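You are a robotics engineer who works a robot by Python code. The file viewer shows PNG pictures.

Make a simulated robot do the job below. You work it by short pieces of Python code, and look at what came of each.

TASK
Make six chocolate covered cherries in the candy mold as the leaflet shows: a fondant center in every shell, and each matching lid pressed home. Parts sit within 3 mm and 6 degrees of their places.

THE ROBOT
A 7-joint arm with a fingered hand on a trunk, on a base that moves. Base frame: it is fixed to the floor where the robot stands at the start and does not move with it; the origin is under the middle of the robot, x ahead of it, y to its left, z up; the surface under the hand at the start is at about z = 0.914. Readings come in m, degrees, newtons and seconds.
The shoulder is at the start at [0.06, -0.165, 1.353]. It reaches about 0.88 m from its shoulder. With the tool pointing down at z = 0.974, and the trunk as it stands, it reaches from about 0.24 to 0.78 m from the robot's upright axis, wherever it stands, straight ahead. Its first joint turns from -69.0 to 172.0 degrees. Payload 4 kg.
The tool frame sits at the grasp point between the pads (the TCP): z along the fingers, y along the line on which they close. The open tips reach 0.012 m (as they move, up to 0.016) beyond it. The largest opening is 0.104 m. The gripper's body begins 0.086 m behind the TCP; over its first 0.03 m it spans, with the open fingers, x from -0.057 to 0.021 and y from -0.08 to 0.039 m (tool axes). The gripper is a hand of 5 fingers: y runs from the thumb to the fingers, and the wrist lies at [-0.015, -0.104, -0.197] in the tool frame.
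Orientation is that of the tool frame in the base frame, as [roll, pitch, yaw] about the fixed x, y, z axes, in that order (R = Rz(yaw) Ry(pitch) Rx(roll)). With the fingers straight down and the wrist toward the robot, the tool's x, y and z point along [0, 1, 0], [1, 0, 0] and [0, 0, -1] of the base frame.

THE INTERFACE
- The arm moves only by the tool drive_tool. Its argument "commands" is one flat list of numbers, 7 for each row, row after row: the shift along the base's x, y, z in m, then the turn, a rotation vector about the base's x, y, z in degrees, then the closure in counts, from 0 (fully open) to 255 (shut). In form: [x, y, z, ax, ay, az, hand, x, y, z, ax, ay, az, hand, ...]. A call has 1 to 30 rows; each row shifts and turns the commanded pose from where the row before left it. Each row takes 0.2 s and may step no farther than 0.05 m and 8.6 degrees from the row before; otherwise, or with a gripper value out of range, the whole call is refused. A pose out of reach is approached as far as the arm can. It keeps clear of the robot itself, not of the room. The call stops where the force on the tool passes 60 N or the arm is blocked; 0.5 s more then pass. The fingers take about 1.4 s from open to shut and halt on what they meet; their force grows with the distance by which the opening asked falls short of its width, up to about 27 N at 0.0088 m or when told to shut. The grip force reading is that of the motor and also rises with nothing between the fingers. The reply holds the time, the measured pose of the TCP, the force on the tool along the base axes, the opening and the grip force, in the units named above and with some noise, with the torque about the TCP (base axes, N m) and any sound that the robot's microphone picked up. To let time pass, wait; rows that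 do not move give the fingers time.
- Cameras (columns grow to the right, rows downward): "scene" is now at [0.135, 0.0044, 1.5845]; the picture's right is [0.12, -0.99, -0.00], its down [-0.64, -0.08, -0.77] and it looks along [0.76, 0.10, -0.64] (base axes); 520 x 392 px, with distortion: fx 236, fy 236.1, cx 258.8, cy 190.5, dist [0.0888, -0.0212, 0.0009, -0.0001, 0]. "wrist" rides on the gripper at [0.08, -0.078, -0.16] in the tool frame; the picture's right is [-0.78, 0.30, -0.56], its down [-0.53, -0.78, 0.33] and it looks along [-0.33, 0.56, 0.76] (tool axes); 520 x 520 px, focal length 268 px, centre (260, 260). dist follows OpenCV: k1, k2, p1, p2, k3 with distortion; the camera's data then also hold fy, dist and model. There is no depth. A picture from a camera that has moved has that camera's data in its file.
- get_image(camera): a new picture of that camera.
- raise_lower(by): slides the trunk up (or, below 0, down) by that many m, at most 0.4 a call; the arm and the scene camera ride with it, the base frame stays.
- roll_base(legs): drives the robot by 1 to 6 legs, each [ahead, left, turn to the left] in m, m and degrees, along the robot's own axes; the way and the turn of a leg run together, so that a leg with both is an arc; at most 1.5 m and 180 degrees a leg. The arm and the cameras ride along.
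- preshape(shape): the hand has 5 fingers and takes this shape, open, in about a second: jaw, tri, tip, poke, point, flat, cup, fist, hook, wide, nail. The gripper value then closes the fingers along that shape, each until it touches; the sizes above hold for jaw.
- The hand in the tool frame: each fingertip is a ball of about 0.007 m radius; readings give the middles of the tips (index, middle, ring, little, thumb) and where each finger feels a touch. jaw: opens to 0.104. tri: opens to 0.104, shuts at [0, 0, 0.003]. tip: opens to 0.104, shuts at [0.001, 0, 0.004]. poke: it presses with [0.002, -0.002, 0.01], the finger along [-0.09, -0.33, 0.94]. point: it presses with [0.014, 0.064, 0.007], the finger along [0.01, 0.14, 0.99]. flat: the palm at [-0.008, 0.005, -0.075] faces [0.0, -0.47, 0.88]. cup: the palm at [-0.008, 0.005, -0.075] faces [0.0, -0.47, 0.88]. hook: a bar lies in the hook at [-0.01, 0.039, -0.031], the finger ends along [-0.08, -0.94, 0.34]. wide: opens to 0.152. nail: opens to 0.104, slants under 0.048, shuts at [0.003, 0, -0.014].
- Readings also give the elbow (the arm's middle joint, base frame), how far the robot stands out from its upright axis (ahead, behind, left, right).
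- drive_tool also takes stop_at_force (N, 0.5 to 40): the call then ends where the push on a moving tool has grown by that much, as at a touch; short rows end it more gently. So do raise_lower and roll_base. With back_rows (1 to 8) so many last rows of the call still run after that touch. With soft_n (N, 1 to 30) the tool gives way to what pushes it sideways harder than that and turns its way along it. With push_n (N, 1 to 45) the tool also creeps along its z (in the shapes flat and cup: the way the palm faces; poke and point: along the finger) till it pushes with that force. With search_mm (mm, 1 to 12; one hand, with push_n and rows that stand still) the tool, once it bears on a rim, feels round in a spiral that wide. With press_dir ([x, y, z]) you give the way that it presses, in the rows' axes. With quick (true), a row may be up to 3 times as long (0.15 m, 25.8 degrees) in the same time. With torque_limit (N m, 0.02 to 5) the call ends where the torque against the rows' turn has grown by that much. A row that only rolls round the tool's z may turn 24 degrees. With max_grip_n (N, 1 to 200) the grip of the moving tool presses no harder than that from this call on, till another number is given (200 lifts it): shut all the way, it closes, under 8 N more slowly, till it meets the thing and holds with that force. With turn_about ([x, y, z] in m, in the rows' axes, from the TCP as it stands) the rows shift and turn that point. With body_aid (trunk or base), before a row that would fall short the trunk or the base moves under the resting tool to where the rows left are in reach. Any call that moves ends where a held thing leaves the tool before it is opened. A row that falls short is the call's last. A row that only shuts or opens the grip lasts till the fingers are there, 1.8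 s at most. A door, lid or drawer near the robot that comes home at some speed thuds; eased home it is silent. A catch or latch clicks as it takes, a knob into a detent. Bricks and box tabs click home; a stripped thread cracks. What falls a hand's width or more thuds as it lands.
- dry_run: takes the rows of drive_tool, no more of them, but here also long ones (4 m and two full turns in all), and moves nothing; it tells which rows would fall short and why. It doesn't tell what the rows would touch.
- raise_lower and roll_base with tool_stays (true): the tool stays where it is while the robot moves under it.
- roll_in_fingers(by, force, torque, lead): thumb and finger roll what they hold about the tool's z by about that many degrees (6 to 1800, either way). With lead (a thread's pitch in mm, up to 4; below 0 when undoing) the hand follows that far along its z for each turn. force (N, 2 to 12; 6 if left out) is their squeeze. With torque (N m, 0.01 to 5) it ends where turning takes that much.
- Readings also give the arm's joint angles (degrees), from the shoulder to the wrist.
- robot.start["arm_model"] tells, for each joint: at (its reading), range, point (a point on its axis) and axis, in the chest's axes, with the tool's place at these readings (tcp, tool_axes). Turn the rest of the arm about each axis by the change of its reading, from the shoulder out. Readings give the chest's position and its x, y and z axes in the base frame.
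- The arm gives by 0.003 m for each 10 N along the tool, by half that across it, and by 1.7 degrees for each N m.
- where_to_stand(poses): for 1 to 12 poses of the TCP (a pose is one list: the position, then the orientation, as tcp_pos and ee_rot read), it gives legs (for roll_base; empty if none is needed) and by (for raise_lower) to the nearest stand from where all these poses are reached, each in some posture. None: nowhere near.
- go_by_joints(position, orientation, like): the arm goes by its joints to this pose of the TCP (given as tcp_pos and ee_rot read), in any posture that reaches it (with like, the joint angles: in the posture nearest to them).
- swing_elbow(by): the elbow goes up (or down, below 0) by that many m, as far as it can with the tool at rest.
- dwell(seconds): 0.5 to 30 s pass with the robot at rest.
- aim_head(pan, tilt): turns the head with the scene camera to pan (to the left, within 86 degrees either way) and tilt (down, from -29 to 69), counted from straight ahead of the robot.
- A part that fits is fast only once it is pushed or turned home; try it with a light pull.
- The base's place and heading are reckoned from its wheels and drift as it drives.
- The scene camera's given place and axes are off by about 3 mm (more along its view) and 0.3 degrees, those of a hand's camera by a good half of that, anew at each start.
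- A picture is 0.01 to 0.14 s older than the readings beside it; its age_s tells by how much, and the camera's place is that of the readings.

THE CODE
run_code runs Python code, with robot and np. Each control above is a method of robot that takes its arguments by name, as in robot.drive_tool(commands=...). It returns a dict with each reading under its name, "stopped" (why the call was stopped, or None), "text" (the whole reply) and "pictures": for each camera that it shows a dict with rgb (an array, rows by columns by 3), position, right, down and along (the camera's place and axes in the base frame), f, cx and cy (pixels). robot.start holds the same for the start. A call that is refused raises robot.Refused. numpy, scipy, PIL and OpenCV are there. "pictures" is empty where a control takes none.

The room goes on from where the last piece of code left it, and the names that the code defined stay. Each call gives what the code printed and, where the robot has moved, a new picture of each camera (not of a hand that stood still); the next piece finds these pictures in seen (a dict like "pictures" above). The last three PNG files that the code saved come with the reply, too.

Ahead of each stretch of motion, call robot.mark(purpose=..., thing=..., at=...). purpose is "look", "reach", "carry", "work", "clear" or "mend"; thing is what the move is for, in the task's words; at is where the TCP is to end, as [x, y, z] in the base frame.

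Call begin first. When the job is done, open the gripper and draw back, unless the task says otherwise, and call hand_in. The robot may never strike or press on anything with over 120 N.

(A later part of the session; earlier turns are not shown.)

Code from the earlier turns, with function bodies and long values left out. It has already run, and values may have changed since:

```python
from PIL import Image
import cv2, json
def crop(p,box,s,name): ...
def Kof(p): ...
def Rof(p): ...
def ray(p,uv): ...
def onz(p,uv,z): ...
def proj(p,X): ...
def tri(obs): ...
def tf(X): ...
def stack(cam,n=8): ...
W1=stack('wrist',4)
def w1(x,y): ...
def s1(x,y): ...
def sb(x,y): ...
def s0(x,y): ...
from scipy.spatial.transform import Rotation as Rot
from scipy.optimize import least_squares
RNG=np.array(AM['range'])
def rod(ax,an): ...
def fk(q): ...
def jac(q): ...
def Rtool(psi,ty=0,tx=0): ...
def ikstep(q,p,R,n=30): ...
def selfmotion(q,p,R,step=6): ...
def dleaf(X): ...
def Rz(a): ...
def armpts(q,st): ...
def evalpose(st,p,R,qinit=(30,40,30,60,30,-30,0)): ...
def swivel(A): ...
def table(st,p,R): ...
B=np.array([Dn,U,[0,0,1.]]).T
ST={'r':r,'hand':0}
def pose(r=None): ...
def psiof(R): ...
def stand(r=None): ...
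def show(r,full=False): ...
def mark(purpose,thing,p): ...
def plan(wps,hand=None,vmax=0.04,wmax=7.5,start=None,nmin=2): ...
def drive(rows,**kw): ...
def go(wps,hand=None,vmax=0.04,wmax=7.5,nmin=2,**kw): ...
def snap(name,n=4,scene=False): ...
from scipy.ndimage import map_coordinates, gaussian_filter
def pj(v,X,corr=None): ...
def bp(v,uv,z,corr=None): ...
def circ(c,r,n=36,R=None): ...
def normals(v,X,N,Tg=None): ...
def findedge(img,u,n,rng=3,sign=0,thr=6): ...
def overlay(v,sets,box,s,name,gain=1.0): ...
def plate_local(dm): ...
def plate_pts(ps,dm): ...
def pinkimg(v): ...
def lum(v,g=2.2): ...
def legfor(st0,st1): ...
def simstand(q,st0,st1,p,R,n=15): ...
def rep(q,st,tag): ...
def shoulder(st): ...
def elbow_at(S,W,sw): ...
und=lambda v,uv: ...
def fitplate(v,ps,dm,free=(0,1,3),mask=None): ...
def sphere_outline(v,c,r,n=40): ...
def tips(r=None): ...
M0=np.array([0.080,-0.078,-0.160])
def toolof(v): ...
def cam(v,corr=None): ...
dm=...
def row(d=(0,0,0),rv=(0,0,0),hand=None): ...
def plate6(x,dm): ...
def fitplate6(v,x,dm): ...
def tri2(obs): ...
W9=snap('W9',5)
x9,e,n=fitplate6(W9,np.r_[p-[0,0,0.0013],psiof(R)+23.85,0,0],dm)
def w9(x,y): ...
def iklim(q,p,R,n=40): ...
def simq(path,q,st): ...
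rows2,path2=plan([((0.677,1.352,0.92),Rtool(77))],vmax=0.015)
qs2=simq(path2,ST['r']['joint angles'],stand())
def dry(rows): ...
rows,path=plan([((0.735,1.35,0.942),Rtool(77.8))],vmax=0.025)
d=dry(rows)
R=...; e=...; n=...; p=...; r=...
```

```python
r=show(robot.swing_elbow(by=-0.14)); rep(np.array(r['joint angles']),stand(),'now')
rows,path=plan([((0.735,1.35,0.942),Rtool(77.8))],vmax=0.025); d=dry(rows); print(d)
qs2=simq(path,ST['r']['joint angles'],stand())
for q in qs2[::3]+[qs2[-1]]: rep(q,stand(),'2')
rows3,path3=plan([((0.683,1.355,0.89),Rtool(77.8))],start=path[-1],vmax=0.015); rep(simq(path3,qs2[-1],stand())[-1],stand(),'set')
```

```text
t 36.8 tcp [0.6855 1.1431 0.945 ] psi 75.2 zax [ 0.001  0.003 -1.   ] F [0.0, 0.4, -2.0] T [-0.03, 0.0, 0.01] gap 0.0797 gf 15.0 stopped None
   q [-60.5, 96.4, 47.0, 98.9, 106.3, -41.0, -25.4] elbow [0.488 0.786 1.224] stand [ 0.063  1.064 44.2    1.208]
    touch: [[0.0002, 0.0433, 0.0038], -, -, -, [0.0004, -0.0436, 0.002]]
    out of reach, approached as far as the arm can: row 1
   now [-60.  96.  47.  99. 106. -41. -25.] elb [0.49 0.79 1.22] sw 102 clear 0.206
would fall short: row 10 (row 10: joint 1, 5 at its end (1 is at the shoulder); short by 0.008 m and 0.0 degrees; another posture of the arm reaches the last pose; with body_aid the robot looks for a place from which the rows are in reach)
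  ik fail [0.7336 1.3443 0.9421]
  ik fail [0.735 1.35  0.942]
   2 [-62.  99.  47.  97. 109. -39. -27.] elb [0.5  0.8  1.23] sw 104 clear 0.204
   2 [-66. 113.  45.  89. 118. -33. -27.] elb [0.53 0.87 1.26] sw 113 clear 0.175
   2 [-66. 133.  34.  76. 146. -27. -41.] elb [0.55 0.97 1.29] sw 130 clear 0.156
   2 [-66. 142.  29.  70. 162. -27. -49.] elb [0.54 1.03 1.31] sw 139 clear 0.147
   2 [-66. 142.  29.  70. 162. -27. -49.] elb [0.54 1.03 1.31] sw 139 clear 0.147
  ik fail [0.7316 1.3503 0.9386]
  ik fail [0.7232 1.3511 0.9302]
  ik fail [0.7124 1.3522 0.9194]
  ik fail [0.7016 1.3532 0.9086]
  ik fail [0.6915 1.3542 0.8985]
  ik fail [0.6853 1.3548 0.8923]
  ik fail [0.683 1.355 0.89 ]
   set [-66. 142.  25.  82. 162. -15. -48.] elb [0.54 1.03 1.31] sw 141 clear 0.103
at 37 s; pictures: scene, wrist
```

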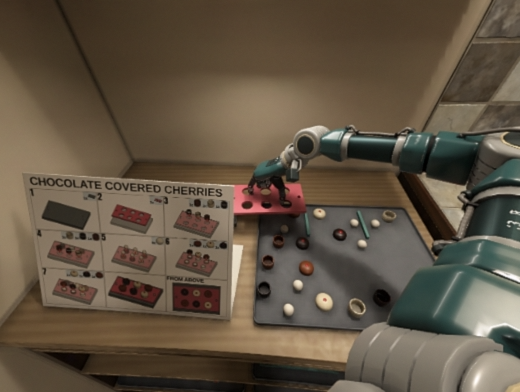

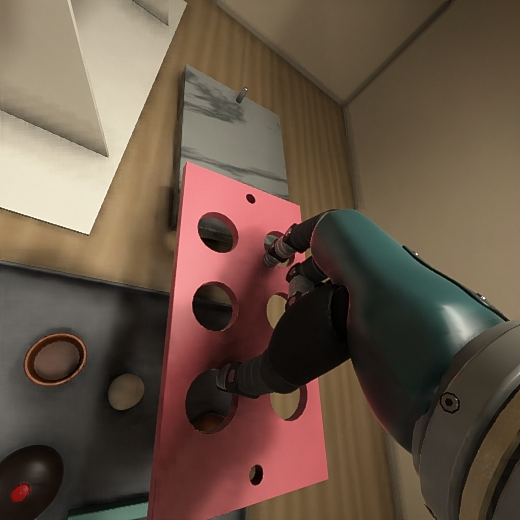

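```python
def toT(q,st=None):
    st=st or stand(); p,R,pts,_=fk(q); C=np.array([st[0],st[1],st[3]]); Rc=Rz(st[2]); return Rc@p+C,Rc@R,pts@Rc.T+C
def jointpath(qa,qb,n=21): return [toT(np.array(qa)*(1-s)+np.array(qb)*s) for s in np.linspace(0,1,n)]
PLc=np.array([[sx*0.11,sy*0.058,0] for sx in (-1,1) for sy in (-1,1)])
def platecorners(p,R): return p+((PLc@Rz(22.7).T)[:,[1,0,2]]+[0,0,0.01])@R.T
qa=np.array(ST['r']['joint angles']); print(toT(qa)[0],pose()[0])
for tgt,psi in [((0.735,1.35,0.945),77.8),((0.72,1.25,0.96),77.8),((0.70,1.16,0.96),77.8)]:
    res=evalpose(stand(),tgt,Rtool(psi),qinit=(45,45,-35,80,65,-65,-15)); print(tgt)
    res=sorted([(swivel(armpts(q,stand())),q) for c,e,q in res if q[1]<90 and q[5]<0],key=lambda x:x[0])
    last=-99
    for sw,q in res:
        if sw<45 or sw>125 or sw-last<8: continue
        last=sw; P=jointpath(qa,q); cs=np.array([platecorners(p,R) for p,R,_ in P])
        tilt=max(np.degrees(np.arccos(-R[2,2])) for p,R,_ in P); ps_=np.array([p for p,_,_ in P])
        cl=min(dleaf(np.linspace(A[3],A[5],20)).min() for _,_,A in P); camc=min(dleaf(p+R@M0)[0] for p,R,_ in P)
        print('  sw %.0f'%sw,q.round(0),'tilt %.1f'%tilt,'zmin corner %.3f'%cs[...,2].min(),'Dmin %.3f'%cs[...,0].min(),'Dmax %.3f'%cs[...,0].max(),'tcp z',ps_[:,2].min().round(3),ps_[:,2].max().round(3),'arm clear %.3f cam %.3f'%(cl,camc))
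```

```text
[0.6837 1.1441 0.9503] [0.6855 1.1431 0.945 ]
(0.735, 1.35, 0.945)
  sw 48 [ 55.  38. -32.  66.  66. -73. -26.] tilt 7.7 zmin corner 0.839 Dmin 0.611 Dmax 0.839 tcp z 0.863 0.957 arm clear 0.114 cam 0.106
  sw 59 [ 60.  43. -45.  66.  74. -67. -23.] tilt 9.4 zmin corner 0.836 Dmin 0.611 Dmax 0.831 tcp z 0.864 0.955 arm clear 0.122 cam 0.106
  sw 70 [ 66.  46. -58.  66.  83. -61. -22.] tilt 11.3 zmin corner 0.831 Dmin 0.611 Dmax 0.823 tcp z 0.862 0.952 arm clear 0.128 cam 0.106
  sw 79 [ 73.  49. -71.  66.  90. -55. -22.] tilt 13.4 zmin corner 0.823 Dmin 0.611 Dmax 0.816 tcp z 0.858 0.951 arm clear 0.134 cam 0.106
  sw 89 [ 80.  50. -85.  66.  98. -50. -22.] tilt 15.9 zmin corner 0.812 Dmin 0.611 Dmax 0.812 tcp z 0.852 0.95 arm clear 0.138 cam 0.106
  sw 98 [ 87.  50. -98.  66. 107. -45. -24.] tilt 18.8 zmin corner 0.799 Dmin 0.611 Dmax 0.812 tcp z 0.844 0.95 arm clear 0.141 cam 0.106
  sw 106 [  94.   48. -110.   66.  116.  -41.  -26.] tilt 22.1 zmin corner 0.784 Dmin 0.611 Dmax 0.812 tcp z 0.835 0.95 arm clear 0.139 cam 0.106
  sw 115 [ 100.   46. -122.   66.  126.  -36.  -30.] tilt 25.9 zmin corner 0.768 Dmin 0.594 Dmax 0.812 tcp z 0.825 0.95 arm clear 0.135 cam 0.104
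  sw 124 [ 105.   44. -133.   66.  138.  -33.  -36.] tilt 30.0 zmin corner 0.752 Dmin 0.570 Dmax 0.812 tcp z 0.815 0.95 arm clear 0.127 cam 0.102
(0.72, 1.25, 0.96)
  sw 48 [ 40.  49. -17.  83.  70. -79. -26.] tilt 3.4 zmin corner 0.902 Dmin 0.611 Dmax 0.804 tcp z 0.917 0.962 arm clear 0.164 cam 0.089
  sw 59 [ 45.  55. -29.  83.  77. -72. -23.] tilt 3.9 zmin corner 0.903 Dmin 0.611 Dmax 0.799 tcp z 0.92 0.96 arm clear 0.170 cam 0.089
  sw 69 [ 51.  60. -42.  83.  84. -65. -22.] tilt 4.8 zmin corner 0.901 Dmin 0.611 Dmax 0.797 tcp z 0.92 0.96 arm clear 0.173 cam 0.089
  sw 77 [ 60.  64. -56.  83.  90. -60. -22.] tilt 5.9 zmin corner 0.897 Dmin 0.611 Dmax 0.797 tcp z 0.919 0.96 arm clear 0.176 cam 0.089
  sw 86 [ 72.  66. -74.  83.  96. -54. -22.] tilt 7.7 zmin corner 0.888 Dmin 0.611 Dmax 0.797 tcp z 0.914 0.96 arm clear 0.178 cam 0.089
  sw 94 [ 85.  67. -92.  83. 103. -48. -24.] tilt 10.0 zmin corner 0.876 Dmin 0.611 Dmax 0.797 tcp z 0.906 0.96 arm clear 0.179 cam 0.089
  sw 102 [  98.   66. -110.   83.  111.  -43.  -26.] tilt 13.0 zmin corner 0.860 Dmin 0.611 Dmax 0.797 tcp z 0.896 0.96 arm clear 0.178 cam 0.087
  sw 111 [ 109.   63. -127.   83.  120.  -37.  -30.] tilt 17.0 zmin corner 0.839 Dmin 0.598 Dmax 0.797 tcp z 0.883 0.96 arm clear 0.169 cam 0.082
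  sw 121 [ 118.   59. -143.   83.  133.  -32.  -37.] tilt 22.3 zmin corner 0.815 Dmin 0.566 Dmax 0.797 tcp z 0.869 0.96 arm clear 0.156 cam 0.078
(0.7, 1.16, 0.96)
  sw 46 [ 21.  53.   4.  93.  72. -84. -30.] tilt 4.1 zmin corner 0.934 Dmin 0.611 Dmax 0.778 tcp z 0.945 0.969 arm clear 0.206 cam 0.116
  sw 55 [ 21.  59.  -2.  93.  78. -78. -28.] tilt 3.4 zmin corner 0.937 Dmin 0.611 Dmax 0.777 tcp z 0.948 0.966 arm clear 0.206 cam 0.116
  sw 63 [ 22.  64.  -9.  93.  83. -72. -27.] tilt 2.9 zmin corner 0.939 Dmin 0.611 Dmax 0.777 tcp z 0.95 0.964 arm clear 0.206 cam 0.116
code34:15: RuntimeWarning: invalid value encountered in arccos
  tilt=max(np.degrees(np.arccos(-R[2,2])) for p,R,_ in P); ps_=np.array([p for p,_,_ in P])
  sw 73 [ 27.  71. -21.  93.  90. -65. -26.] tilt 2.3 zmin corner 0.940 Dmin 0.611 Dmax 0.777 tcp z 0.95 0.962 arm clear 0.206 cam 0.116
  sw 82 [ 39.  77. -39.  93.  96. -58. -27.] tilt 1.8 zmin corner 0.939 Dmin 0.611 Dmax 0.777 tcp z 0.95 0.96 arm clear 0.206 cam 0.116
  sw 91 [ 65.  81. -70.  93. 102. -51. -28.] tilt 2.1 zmin corner 0.932 Dmin 0.611 Dmax 0.777 tcp z 0.946 0.96 arm clear 0.206 cam 0.116
  sw 100 [ 104.   80. -115.   93.  110.  -45.  -31.] tilt 5.2 zmin corner 0.913 Dmin 0.611 Dmax 0.777 tcp z 0.934 0.96 arm clear 0.206 cam 0.116
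at 37 s; pictures: none, as the robot has not moved
```

```python
def byjoints(p,R,like):
    return show(robot.go_by_joints(position=[float(x) for x in B@np.array(p)],orientation=[float(x) for x in Rot.from_matrix(B@R).as_euler('xyz',degrees=True)],like=[float(x) for x in like]))
r=byjoints((0.705,1.18,0.96),Rtool(77.8),[28,62,-15,91,81,-71,-26]); rep(np.array(r['joint angles']),stand(),'now')
W10=snap('W10',5); p,R=pose(); x10,e,n=fitplate6(W10,np.r_[p-[0,0,0.0016],psiof(R)+22.7,0,0],dm); print(x10,e,n,'in tool',R.T@(x10[:3]-p),x10[3]-psiof(R))
rows,path=plan([((0.735,1.35,0.942),Rtool(77.8))],vmax=0.025); d=dry(rows); print(d)
qs2=simq(path,ST['r']['joint angles'],stand())
for q in qs2[::3]+[qs2[-1]]: rep(q,stand(),'2')
```

```text
t 40.6 tcp [0.7038 1.1798 0.9603] psi 77.9 zax [-0.002 -0.001 -1.   ] F [-0.8, -1.2, -1.9] T [-0.01, 0.0, 0.03] gap 0.0797 gf 15.3 stopped None
   q [29.0, 63.2, -15.4, 91.9, 81.5, -72.1, -25.0] elbow [0.491 0.838 1.079] stand [ 0.062  1.064 44.2    1.21 ]
    touch: [[-0.0001, 0.0426, 0.0036], -, -, -, [-0.0005, -0.0442, 0.0023]]
   now [ 29.  63. -15.  92.  82. -72. -25.] elb [0.49 0.84 1.08] sw 63 clear 0.199
[  0.7041   1.1793   0.9586 100.7756  -0.6199  -0.2014] 0.13903437116136516 181 in tool [-0.0004 -0.0005  0.0017] 22.87537622328135
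every row is in reach
   2 [ 30.  62. -16.  90.  81. -72. -26.] elb [0.5  0.85 1.08] sw 61 clear 0.198
   2 [ 42.  51. -24.  82.  73. -74. -24.] elb [0.51 0.92 1.06] sw 54 clear 0.161
   2 [ 52.  40. -30.  70.  67. -73. -26.] elb [0.52 0.99 1.06] sw 48 clear 0.124
   2 [ 54.  38. -31.  66.  65. -73. -26.] elb [0.52 1.01 1.06] sw 47 clear 0.113
at 41 s; pictures: scene, wrist
```

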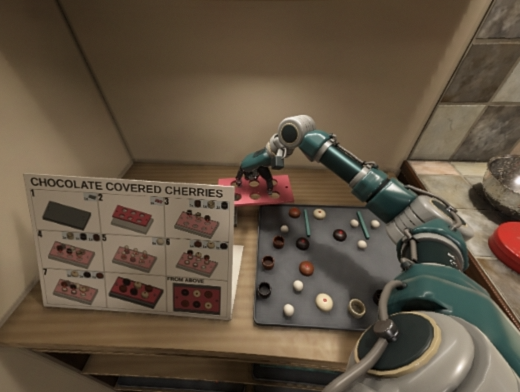

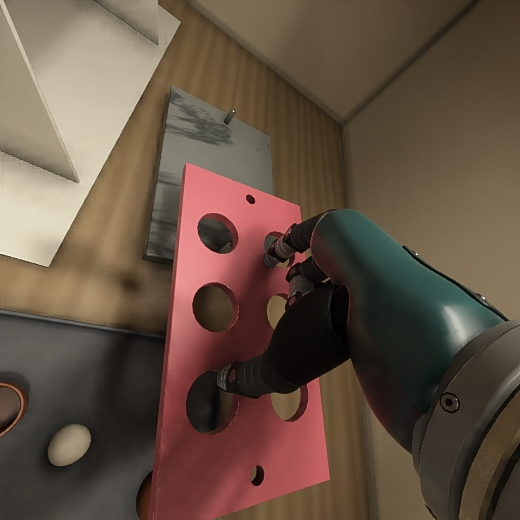

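```python
r=drive(rows); rep(np.array(r['joint angles']),stand(),'now')
W11=snap('W11',5); p,R=pose(); x11,e,n=fitplate6(W11,np.r_[p-[0,0,0.0016],psiof(R)+22.7,0,0],dm); print(x11,e,n,'in tool',R.T@(x11[:3]-p),x11[3]-psiof(R))
crop(W11,(20,120,320,520),3,'a.png')
```

```text
t 42.7 tcp [0.7371 1.3494 0.9418] psi 77.8 zax [-0.002 -0.001 -1.   ] F [0.5, 0.3, -1.6] T [0.03, 0.01, 0.01] gap 0.0797 gf 15.0 stopped None
   q [54.1, 37.7, -30.6, 66.8, 64.7, -73.3, -25.9] elbow [0.52 1.01 1.06] stand [ 0.063  1.067 44.2    1.211]
    touch: [[-0.0007, 0.0428, 0.0039], -, -, -, [0.0001, -0.0443, 0.002]]
    joints allow a turn about the tool's z of: [150.0, -40.0]
   now [ 54.  38. -31.  67.  65. -73. -26.] elb [0.52 1.01 1.07] sw 47 clear 0.111
[  0.7374   1.3487   0.94   100.7294  -0.5077  -0.2104] 0.16879022244716355 174 in tool [-0.0005 -0.0006  0.0018] 22.92926295284842
at 43 s; pictures: scene, wrist, a.png
```

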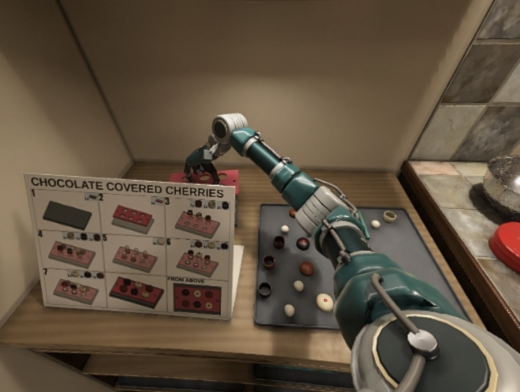

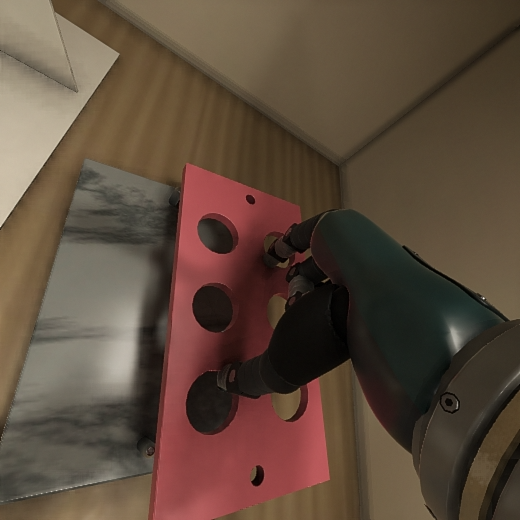

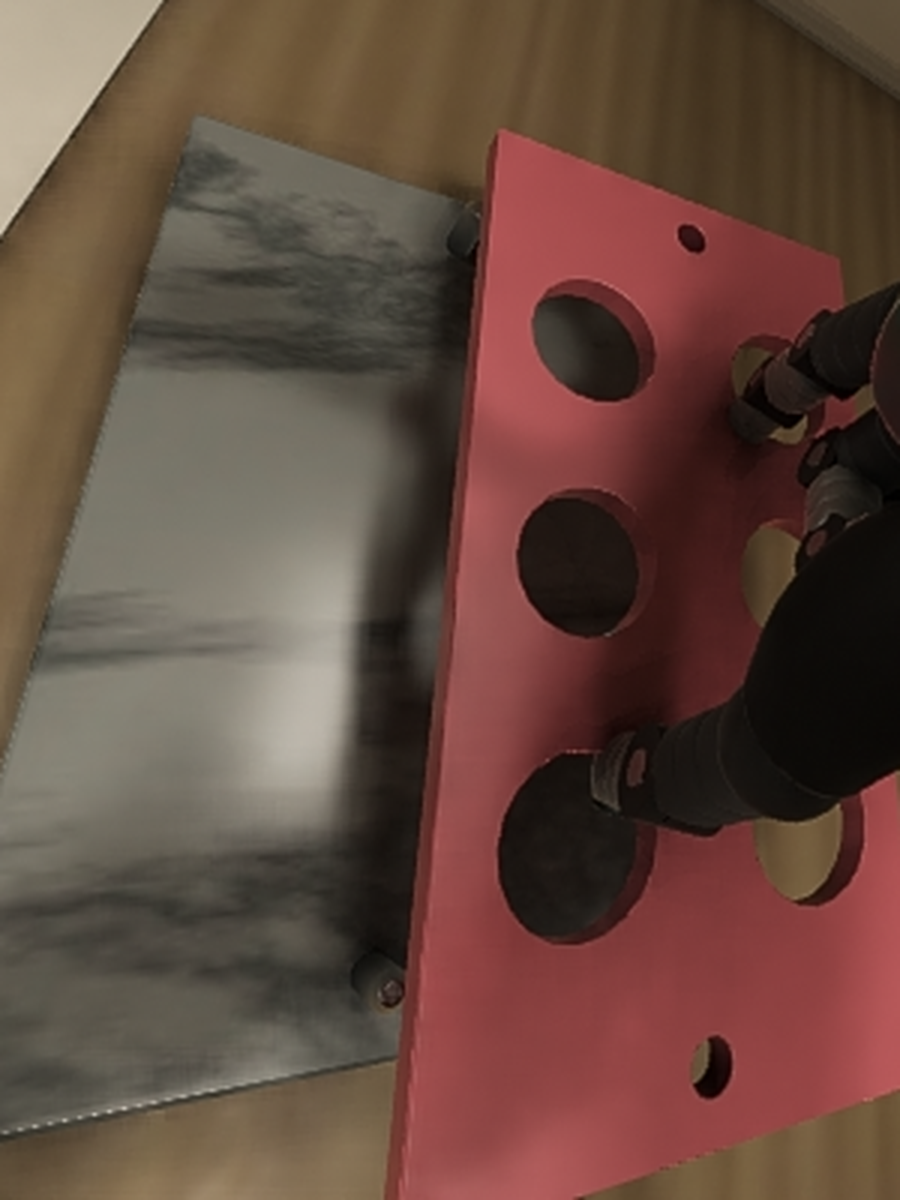

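```python
def slab_edges(sl):
    cx,cy,z,yaw,L,W=sl; R=Rz(yaw); out=[]
    s=np.linspace(-.48,.48,50); s2=np.linspace(-.47,.47,36)
    X=np.vstack([np.c_[s*L,0*s+W/2,0*s],np.c_[s*L,0*s-W/2,0*s],np.c_[0*s2+L/2,s2*W,0*s2],np.c_[0*s2-L/2,s2*W,0*s2]])
    N=np.vstack([np.tile([0,1,0.],(50,1)),np.tile([0,-1,0.],(50,1)),np.tile([1,0,0.],(36,1)),np.tile([-1,0,0.],(36,1))])
    return X@R.T+[cx,cy,z],N@R.T
def chroma(v): f=v['rgbf']; return (f[...,0]-f[...,2])
def pinkmask(v):
    f=v['rgbf']; m=(f[...,0]>1.6*f[...,1]); return cv2.dilate(m.astype(np.uint8),np.ones((7,7)))>0
def platemask(v,x):
    Xc=np.array([[-1,-1,0],[1,-1,0],[1,1,0],[-1,1,0]])*[dm[0]/2+0.004,dm[1]/2+0.008,0]; R=plate6(x,dm)[2]
    m=np.zeros((520,520),np.uint8); cv2.fillPoly(m,[pj(v,Xc@R.T+x[:3]).round().astype(np.int32)],1); return m>0
def slab_obs(v,sl,rng,mask=None):
    X,N=slab_edges(sl); u,n=normals(v,X,N); e,ok=findedge(chroma(v),u,n,rng=rng,sign=1,thr=5)
    ok&=((cam(v)[0]-X)*N).sum(1)<-0.002
    if mask is not None: ui=np.clip(u.astype(int),0,519); ok&=~mask[ui[:,1],ui[:,0]]
    return e,n,ok
sl=np.array([0.6826,1.355,0.879,100.5,0.228,0.149])
vs=[(W9,platemask(W9,x9)),(W10,platemask(W10,x10)),(W11,platemask(W11,x11))]
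for it in range(5):
    obs=[(v,)+slab_obs(v,sl,[6,4,3,2,2][it],m) for v,m in vs]
    o=least_squares(lambda x:np.concatenate([((pj(v,slab_edges(x)[0])-e)*n).sum(1)[ok] for v,e,n,ok in obs]),sl,loss='cauchy',f_scale=0.5,x_scale=[1e-3]*3+[0.3,1e-3,1e-3]); sl=o.x
print(sl,np.median(np.abs(o.fun)),[k[3].sum() for k in obs])
for v,e,n,ok in obs:
    rr=((pj(v,slab_edges(sl)[0])-e)*n).sum(1); print([np.round(np.median(rr[a:b][ok[a:b]]),2) if ok[a:b].any() else None for a,b in ((0,50),(50,100),(100,136),(136,172))])
def pinpts(v,c,rp=0.0038,h=0.022): return np.vstack([pj(v,circ(c,rp,16)[0]),pj(v,circ(np.array(c)+[0,0,h-0.003],rp,16)[0]),pj(v,np.array(c)+[0,0,h])])
pins=[sl[:3]+Rz(sl[3])@[i*dm[5],0,0] for i in (1,-1)]; print(pins)
def tiles(items,name,size=400,cols=3):
    ims=[]
    for v,sets,c,half,gain in items:
        overlay(v,sets,(c[0]-half,c[1]-half,int(c[0]-half)+2*half,int(c[1]-half)+2*half),size/(2*half),'_t.png',gain); ims.append(Image.open('_t.png').copy())
    import os; os.remove('_t.png')
    W=Image.new('RGB',(size*min(cols,len(ims)),size*((len(ims)+cols-1)//cols)))
    for i,im in enumerate(ims): W.paste(im,(size*(i%cols),size*(i//cols)))
    W.save(name)
tiles([(v,[(pinpts(v,c),'lime')],pj(v,c+[0,0,0.01])[0],16,1.8) for v,c in ((W9,pins[0]),(W10,pins[0]),(W11,pins[0]),(W11,pins[1]))],'a.png',560,2)
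```

```text
[  0.373    1.7833   0.8804 100.5183  -0.7323   0.5938] 0.20884800658899394 [np.int64(39), np.int64(38), np.int64(18)]
[None, np.float64(0.29), np.float64(0.2), None]
[None, np.float64(-1.03), np.float64(-0.24), None]
[None, None, np.float64(0.03), None]
[array([0.3553, 1.8783, 0.8804]), array([0.3906, 1.6882, 0.8804])]
at 43 s; pictures: a.png
```

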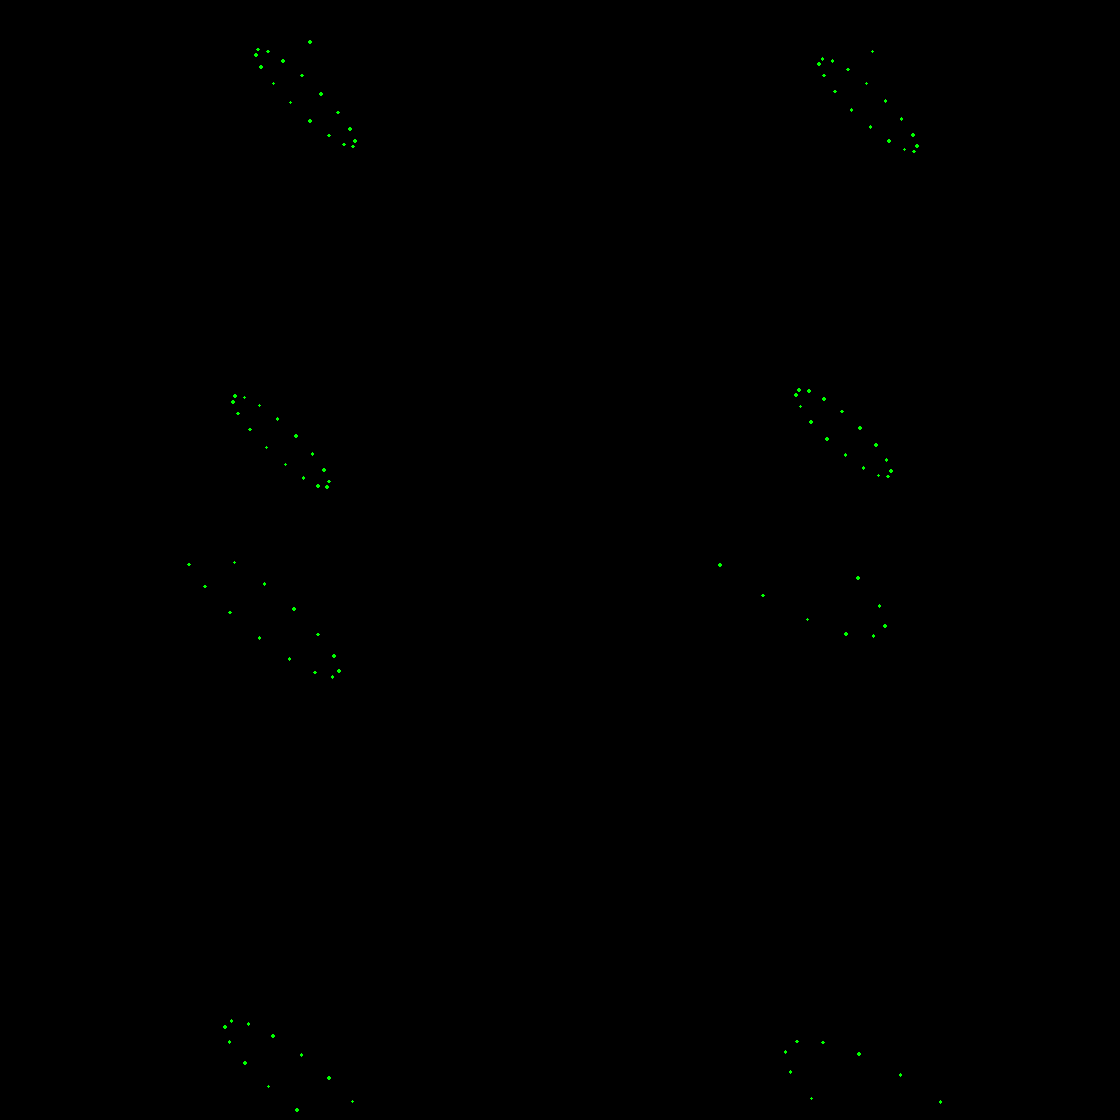

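```python
def w11(x,y): return (20+x/3,120+y/3)
print(bp(W11,[w11(196,116),w11(0,775),w11(0,1138),w11(390,1058),w11(450,197),w11(463,243),w11(372,975)],0.88))
sl=np.array([0.6826,1.355,0.88,100.5,0.228,0.149])
overlay(W11,[(pj(W11,slab_edges(sl)[0]),'lime')],(0,130,260,520),3,'a.png',1.5)
print(cam(W11)[0]); f=W11['rgbf']; print(f[300,20:50:3].round(),f[485:500:2,100].round())
```

```text
[[0.591  1.4505 0.88  ]
 [0.6207 1.2856 0.88  ]
 [0.646  1.2296 0.88  ]
 [0.7114 1.2414 0.88  ]
 [0.6595 1.4645 0.88  ]
 [0.668  1.4501 0.88  ]
 [0.7026 1.2564 0.88  ]]
[0.6431 1.2901 1.1029]
[[123. 100.  71.]
 [120.  97.  69.]
 [120.  97.  69.]
 [120.  97.  69.]
 [115.  93.  67.]
 [110.  89.  65.]
 [ 97.  79.  57.]
 [ 89.  76.  57.]
 [115. 111.  98.]
 [125. 121. 108.]] [[117. 101.  78.]
 [119. 100.  77.]
 [124. 105.  81.]
 [124. 105.  81.]
 [124. 105.  80.]
 [125. 106.  80.]
 [126. 106.  80.]
 [127. 106.  80.]]
at 43 s; pictures: a.png
```

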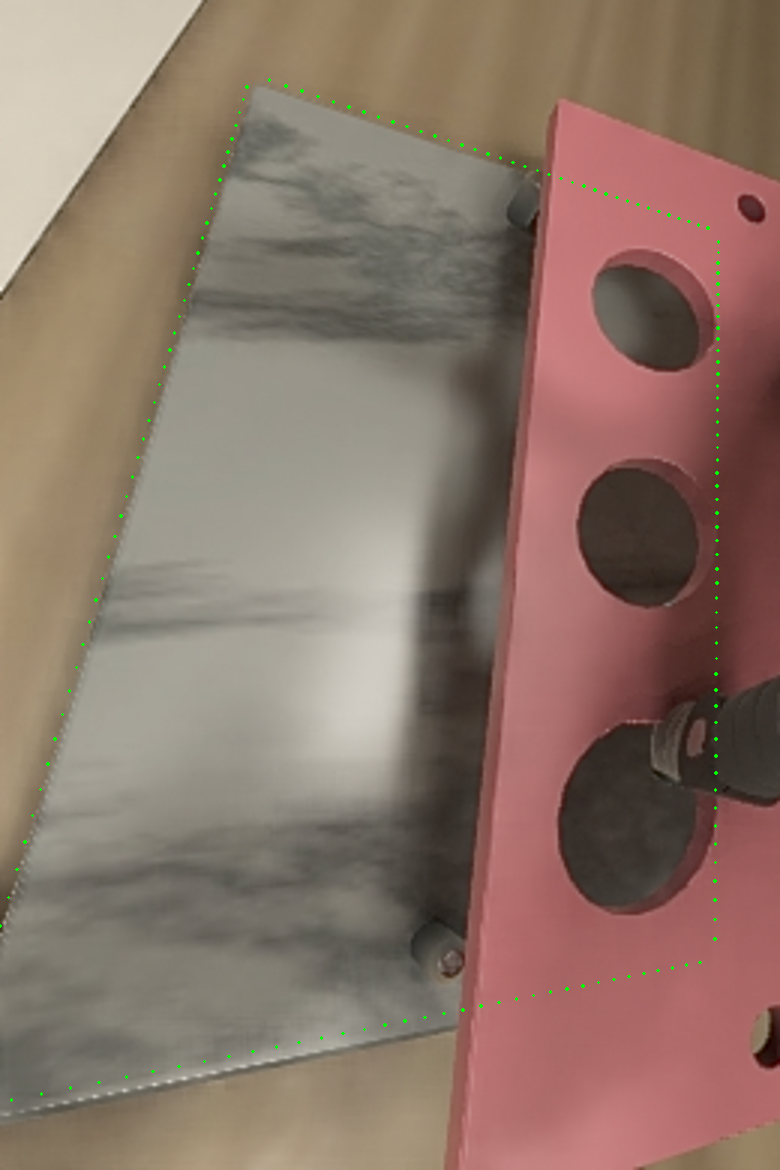

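```python
W11b=snap('W11b',12)
def zoom(v,c,half,s,lo=None,hi=None):
    x0,y0=int(c[0]-half),int(c[1]-half); f=v['rgbf'][y0:y0+2*half,x0:x0+2*half]
    lo=np.percentile(f,0.5) if lo is None else lo; hi=np.percentile(f,97) if hi is None else hi
    return Image.fromarray((np.clip((f-lo)/(hi-lo),0,1)**0.8*255).astype(np.uint8)).resize((2*half*s,2*half*s),Image.BICUBIC),(x0,y0)
a1,o1=zoom(W11b,(175,198),16,20,hi=90);a2,o2=zoom(W11b,(146,447),16,20,hi=90);a3,o3=zoom(W10,(230,117),16,20)
Wd=Image.new('RGB',(1280,1280));Wd.paste(a1,(0,0));Wd.paste(a2,(640,0));Wd.paste(a3,(0,640));Wd.paste(zoom(W10,(222,240),16,20)[0],(640,640));Wd.save('a.png');print(o1,o2,o3)
```

```text
(159, 182) (130, 431) (214, 101)
at 43 s; pictures: a.png
```

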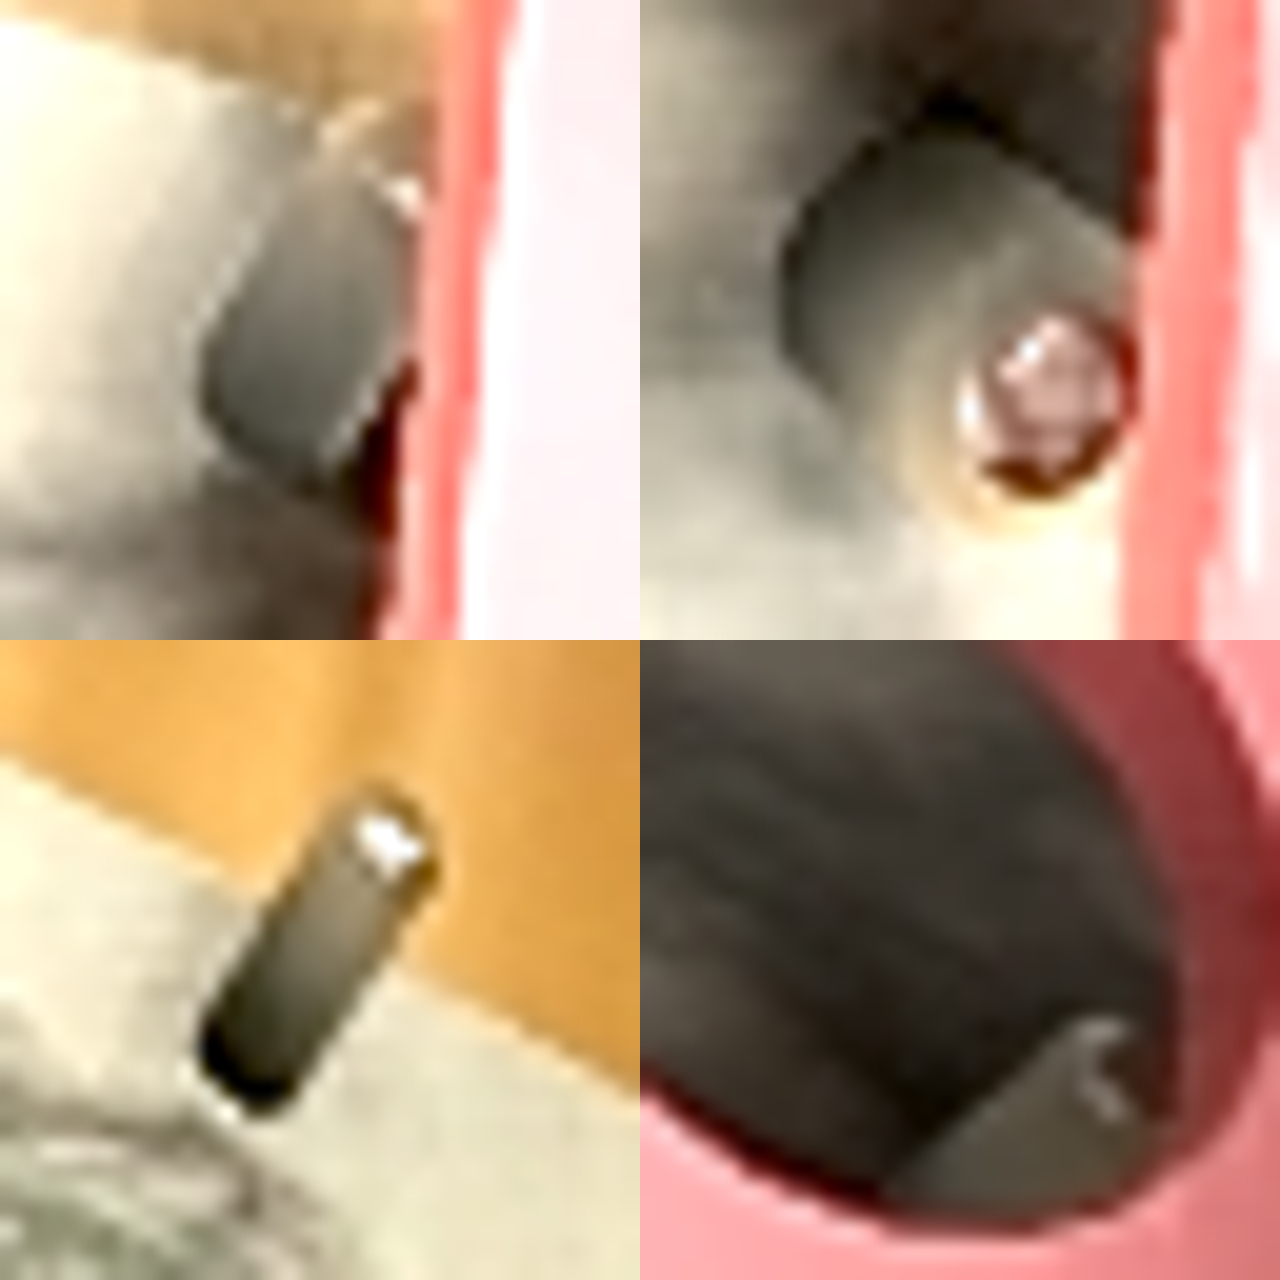

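```python
def zz(o,pts): return np.array(pts)/20+o
PO=[(W11b,0,zz(o1,[(200,370),(208,415),(240,455),(290,478),(325,465)]),zz(o1,[(215,325),(250,255),(285,190),(350,430),(385,375),(410,335)]),None),
    (W11b,1,zz(o2,[(140,310),(150,250),(200,175),(260,122),(305,105)]),zz(o2,[(380,160),(470,225),(160,375),(210,425)]),zz(o2,[(405,405)])),
    (W10,0,zz(o3,[(197,405),(215,445),(255,470),(290,460)]),zz(o3,[(240,325),(300,235),(340,390),(410,280)]),zz(o3,[(388,190)])),
    (W10,1,None,None,zz((206,224),[(495,430)]))]
def pinres(x,useW10=True,pp=None):
    cx,cy,z,yaw,rp,h,pp_,d0,d1=x; out=[]
    for v,i,base,side,top in PO:
        if v is W10 and not useW10: continue
        c=np.array([cx,cy,z])+Rz(yaw)@[(1-2*i)*pp_,0,0]+([d0,d1,0] if v is W10 else 0); C=cam(v)[0]; sc=267.7/np.linalg.norm(c-C)
        if base is not None: out.append((np.linalg.norm(bp(v,base,z)[:,:2]-c[:2],axis=1)-rp)*sc)
        if side is not None:
            d=(bp(v,side,z)-C)[:,:2]; d/=np.linalg.norm(d,axis=1)[:,None]; w=(c-C)[:2]; out.append((np.abs(d[:,0]*w[1]-d[:,1]*w[0])-rp)*sc)
        if top is not None: out.append((pj(v,c+[0,0,h])-top).ravel())
    return np.concatenate(out)
for sdpp,sdd in ((0.0002,0.001),(0.01,0.0005),(0.0002,0.01)):
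    o=least_squares(lambda x:np.r_[pinres(x)/0.4,(x[6]-dm[5])/sdpp,x[7:]/sdd],[0.685,1.353,0.88,100.3,0.004,0.022,0.0967,0,0],x_scale='jac'); print(o.x,np.abs(pinres(o.x)).mean())
# slab edges in W11 on luma
def lumi(v): return v['rgbf']@[0.3,0.59,0.11]
for z in (0.879,0.881,0.883):
    sl=np.array([0.685,1.352,z,100.3,0.228,0.149]); m=platemask(W11b,x11)
    for it in range(4):
        X,N=slab_edges(sl); u,n=normals(W11b,X,N); e,ok=findedge(chroma(W11b)/(lumi(W11b)+10)*100,u,n,rng=[6,4,3,3][it],sign=1,thr=3); ui=np.clip(u.astype(int),0,519); ok&=~m[ui[:,1],ui[:,0]]; ok[50:100]=False
        def f(x): s=sl.copy(); s[[0,1,3,4]]=x; return ((pj(W11b,slab_edges(s)[0])-e)*n).sum(1)[ok]
        o=least_squares(f,sl[[0,1,3,4]],loss='cauchy',f_scale=0.5,x_scale=[1e-3,1e-3,0.3,1e-3]); sl[[0,1,3,4]]=o.x
    print(sl,np.median(np.abs(o.fun)),ok.sum())
print('holes now',[x11[:3]+plate6(x11,dm)[2]@[i*dm[5],0,0] for i in (1,-1)])
```

```text
[  0.6841   1.3522   0.8814 100.3738   0.0039   0.0209   0.0967  -0.0022   0.0001] 0.20189892642544524
[  0.6841   1.3523   0.8811 100.3853   0.0038   0.021    0.0969  -0.0019   0.0003] 0.22238533184190845
[  0.6841   1.3522   0.8815 100.3657   0.0039   0.021    0.0967  -0.0023   0.    ] 0.20347808760506425
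[  0.6837   1.3527   0.879  100.3398   0.2294   0.149 ] 0.160108722279115 78
[  0.684    1.3522   0.881  100.3412   0.2274   0.149 ] 0.20205322290202685 77
[  0.6843   1.3518   0.883  100.3364   0.2252   0.149 ] 0.1556184046242093 77
holes now [array([0.7194, 1.4437, 0.9391]), array([0.7554, 1.2537, 0.9409])]
at 43 s; pictures: none, as the robot has not moved
```

```python
SL=np.array([0.6841,1.3522,0.881,100.36,0.2274,0.149])
p,R=pose(); d=np.r_[SL[:2]-x11[:2],0.9145-x11[2]]
r=go([(p+d*[0.6,0.6,0.35],None),(p+d,Rz(SL[3]-x11[3])@Rot.from_rotvec([0.3,0.1,0],degrees=True).as_matrix()@R)],vmax=0.012); rep(np.array(r['joint angles']),stand(),'now')
def platefit_now(name):
    v=snap(name,5); p,R=pose(); x,e,n=fitplate6(v,np.r_[p-[0,0,0.0018],psiof(R)+22.9,0,0],dm); print('plate',x,e,n,'in tool',R.T@(x[:3]-p),x[3]-psiof(R)); return v,x
W12,x12=platefit_now('W12')
overlay(W12,[(pj(W12,slab_edges(SL)[0]),'lime')],(80,130,360,520),3,'a.png',1.5)
```

```text
t 44.6 tcp [0.6819 1.3546 0.9176] psi 77.3 zax [-0.002  0.008 -1.   ] F [0.0, -0.5, -2.0] T [0.01, -0.03, 0.01] gap 0.0796 gf 14.6 stopped None
   q [45.6, 39.5, -30.6, 80.3, 61.6, -70.8, -16.3] elbow [0.507 0.984 1.034] stand [ 0.062  1.067 44.2    1.211]
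    touch: [[0.0003, 0.0424, 0.0034], -, -, -, [0.0006, -0.0439, 0.0018]]
    joints allow a turn about the tool's z of: [170.0, -70.0]
   now [ 46.  40. -31.  80.  62. -71. -16.] elb [0.51 0.99 1.04] sw 50 clear 0.093
plate [  0.6822   1.3539   0.9158 100.1883  -0.0803  -0.2067] 0.12108601560076926 170 in tool [-0.0005 -0.0006  0.0018] 22.889694822294487
at 45 s; pictures: scene, wrist, a.png
```

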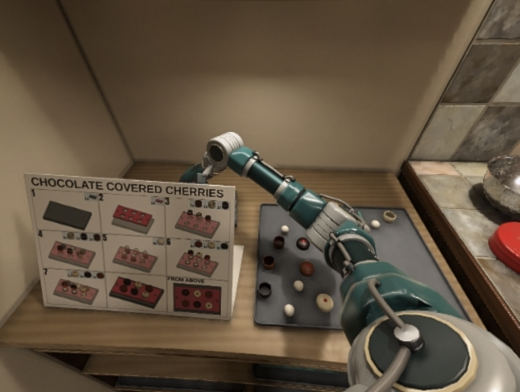

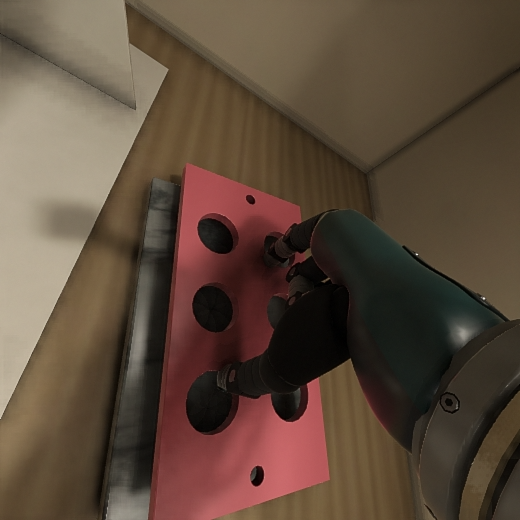

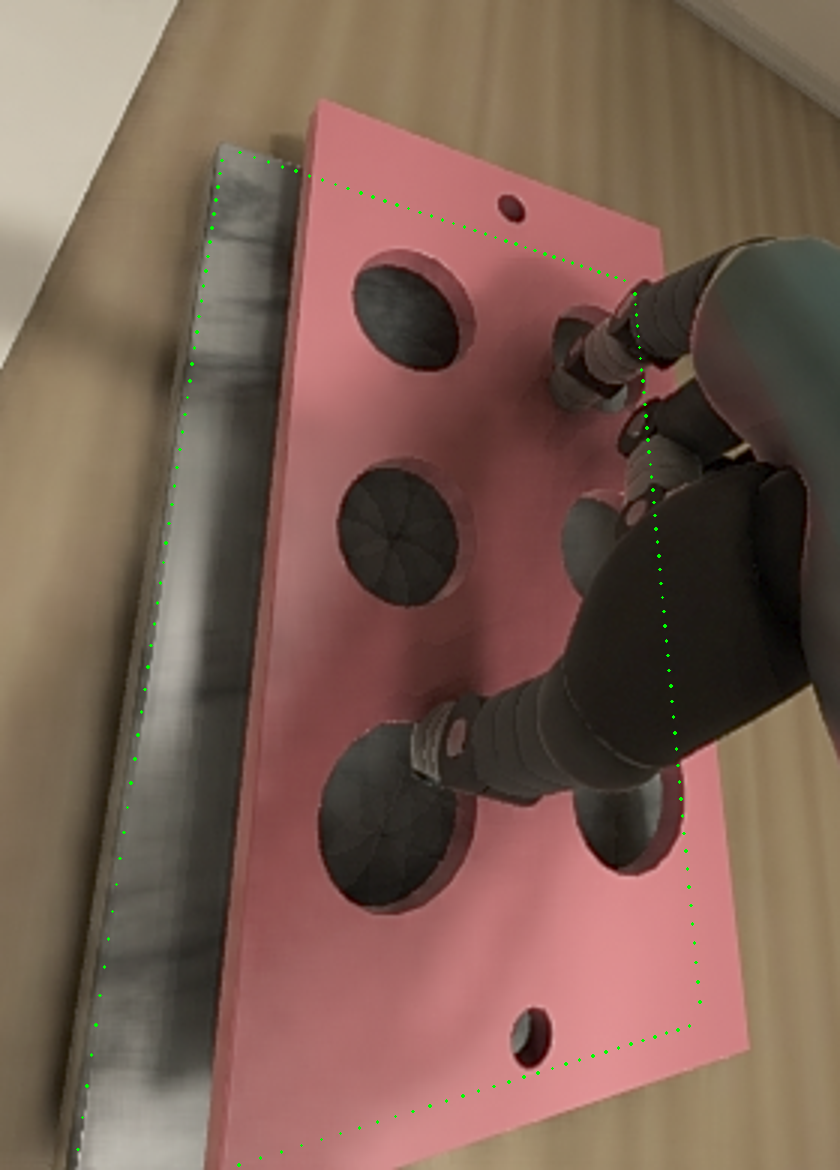

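```python
def ortho(v,c,yaw,z,xr,yr,res=0.00025):
    xs=np.arange(xr[0],xr[1],res); ys=np.arange(yr[0],yr[1],res); gx,gy=np.meshgrid(xs,ys)
    X=np.c_[gx.ravel(),gy.ravel(),0*gx.ravel()]@Rz(yaw).T+[c[0],c[1],z]; uv=(pj(v,X)-0.5).astype(np.float32).reshape(len(ys),len(xs),2)
    return cv2.remap(v['rgbf'].astype(np.float32),uv[...,0],uv[...,1],cv2.INTER_CUBIC)
xr=(-0.125,0.125); yr=(0.02,0.09)
A=ortho(W11b,SL,SL[3],SL[2],xr,yr); Bm=ortho(W12,SL,SL[3],SL[2],xr,yr)
im=np.vstack([A*1.5,Bm*2.0]); im=np.clip(im,0,255).astype(np.uint8).copy()
for k in (0,280):
    y=int((0.0745-0.02)/0.00025)+k; im[y,::6]=(0,255,0); 
for x in (-0.1137,0.1137): im[::6,int((x+0.125)/0.00025)]=(0,255,0)
Image.fromarray(im).resize((1400,784),Image.BICUBIC).save('a.png')
def prof(I,x0,x1): return I[:,int((x0+0.125)/0.00025):int((x1+0.125)/0.00025)].mean(1)@[0.3,0.59,0.11]
ys=np.arange(yr[0],yr[1],0.00025)
for x0,x1 in ((-0.09,-0.06),(-0.03,0.0),(0.02,0.05),(0.085,0.11)):
    print(x0,'A',prof(A,x0,x1)[204:236:2].round(),'\n     B',prof(Bm,x0,x1)[204:236:2].round())
print(ys[204:236:2]*1000)
xs=np.arange(xr[0],xr[1],0.00025)
for I in (A,Bm):
    pr=I[int((0.055-0.02)/0.00025):int((0.071-0.02)/0.00025)].mean(0); print((pr[936:976:2]@[0.3,0.59,0.11]).round(),(pr[936:976:2]@[1,0,-1]).round())
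print(xs[936:976:2]*1000)
ga=gaussian_filter(A[140:205].mean(2),2);gb=gaussian_filter(Bm[140:205].mean(2),2); ha=np.log(ga)-gaussian_filter(np.log(ga),12);hb=np.log(gb)-gaussian_filter(np.log(gb),12)
for x0,x1 in ((650,930),(330,560),(130,330)):
    m=cv2.matchTemplate(hb[:,x0-20:x1+20].astype(np.float32),ha[12:-12,x0:x1].astype(np.float32),cv2.TM_CCOEFF_NORMED); i=np.unravel_index(m.argmax(),m.shape); print('shift mm x,y',(i[1]-20)*0.25,(i[0]-12)*0.25,m.max())
```

```text
-0.09 A [107. 106. 106. 107. 105. 100.  87.  76.  57.  52.  52.  51.  50.  49.  47.  43.] 
     B [57. 57. 58. 59. 59. 59. 59. 55. 54. 43. 42. 51. 48. 44. 35. 14.]
-0.03 A [116. 115. 115. 116. 114. 106.  99.  84.  83.  84.  87.  89.  92.  95. 100. 102.] 
     B [133. 132. 125. 119. 117. 121.  95.  61.  59.  49.  44.  52.  51.  49.  40.  23.]
0.02 A [100. 100. 100.  99.  98.  94.  88.  77.  70.  70.  74.  76.  79.  83.  88.  90.] 
     B [77. 77. 77. 77. 77. 77. 76. 71. 68. 56. 45. 52. 53. 51. 46. 38.]
0.085 A [84. 84. 83. 83. 83. 79. 72. 75. 77. 76. 77. 78. 79. 81. 84. 86.] 
     B [72. 71. 70. 69. 69. 70. 70. 70. 66. 51. 43. 54. 61. 59. 56. 54.]
[71.  71.5 72.  72.5 73.  73.5 74.  74.5 75.  75.5 76.  76.5 77.  77.5 78.  78.5]
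[112. 112. 112. 112. 112. 113. 114. 113. 106.  97.  93.  93.  94.  94.  95.  96.  96.  96.  96.  97.] [17. 17. 17. 17. 17. 18. 19. 22. 26. 31. 37. 43. 47. 50. 52. 52. 53. 53. 53. 53.]
[70. 70. 70. 70. 70. 70. 71. 71. 70. 70. 71. 71. 72. 69. 64. 60. 59. 59. 60. 62.] [13. 13. 13. 13. 13. 13. 13. 13. 13. 14. 15. 17. 20. 24. 28. 31. 34. 35. 37. 37.]
[109.  109.5 110.  110.5 111.  111.5 112.  112.5 113.  113.5 114.  114.5 115.  115.5 116.  116.5 117.  117.5 118.  118.5]
code42:22: RuntimeWarning: divide by zero encountered in log
  ga=gaussian_filter(A[140:205].mean(2),2);gb=gaussian_filter(Bm[140:205].mean(2),2); ha=np.log(ga)-gaussian_filter(np.log(ga),12);hb=np.log(gb)-gaussian_filter(np.log(gb),12)
code42:22: RuntimeWarning: invalid value encountered in log
  ga=gaussian_filter(A[140:205].mean(2),2);gb=gaussian_filter(Bm[140:205].mean(2),2); ha=np.log(ga)-gaussian_filter(np.log(ga),12);hb=np.log(gb)-gaussian_filter(np.log(gb),12)
shift mm x,y 1.5 1.5 0.83673996
shift mm x,y 1.5 -3.0 0.43653408
shift mm x,y 0.5 3.0 0.5764305
at 45 s; pictures: a.png
```

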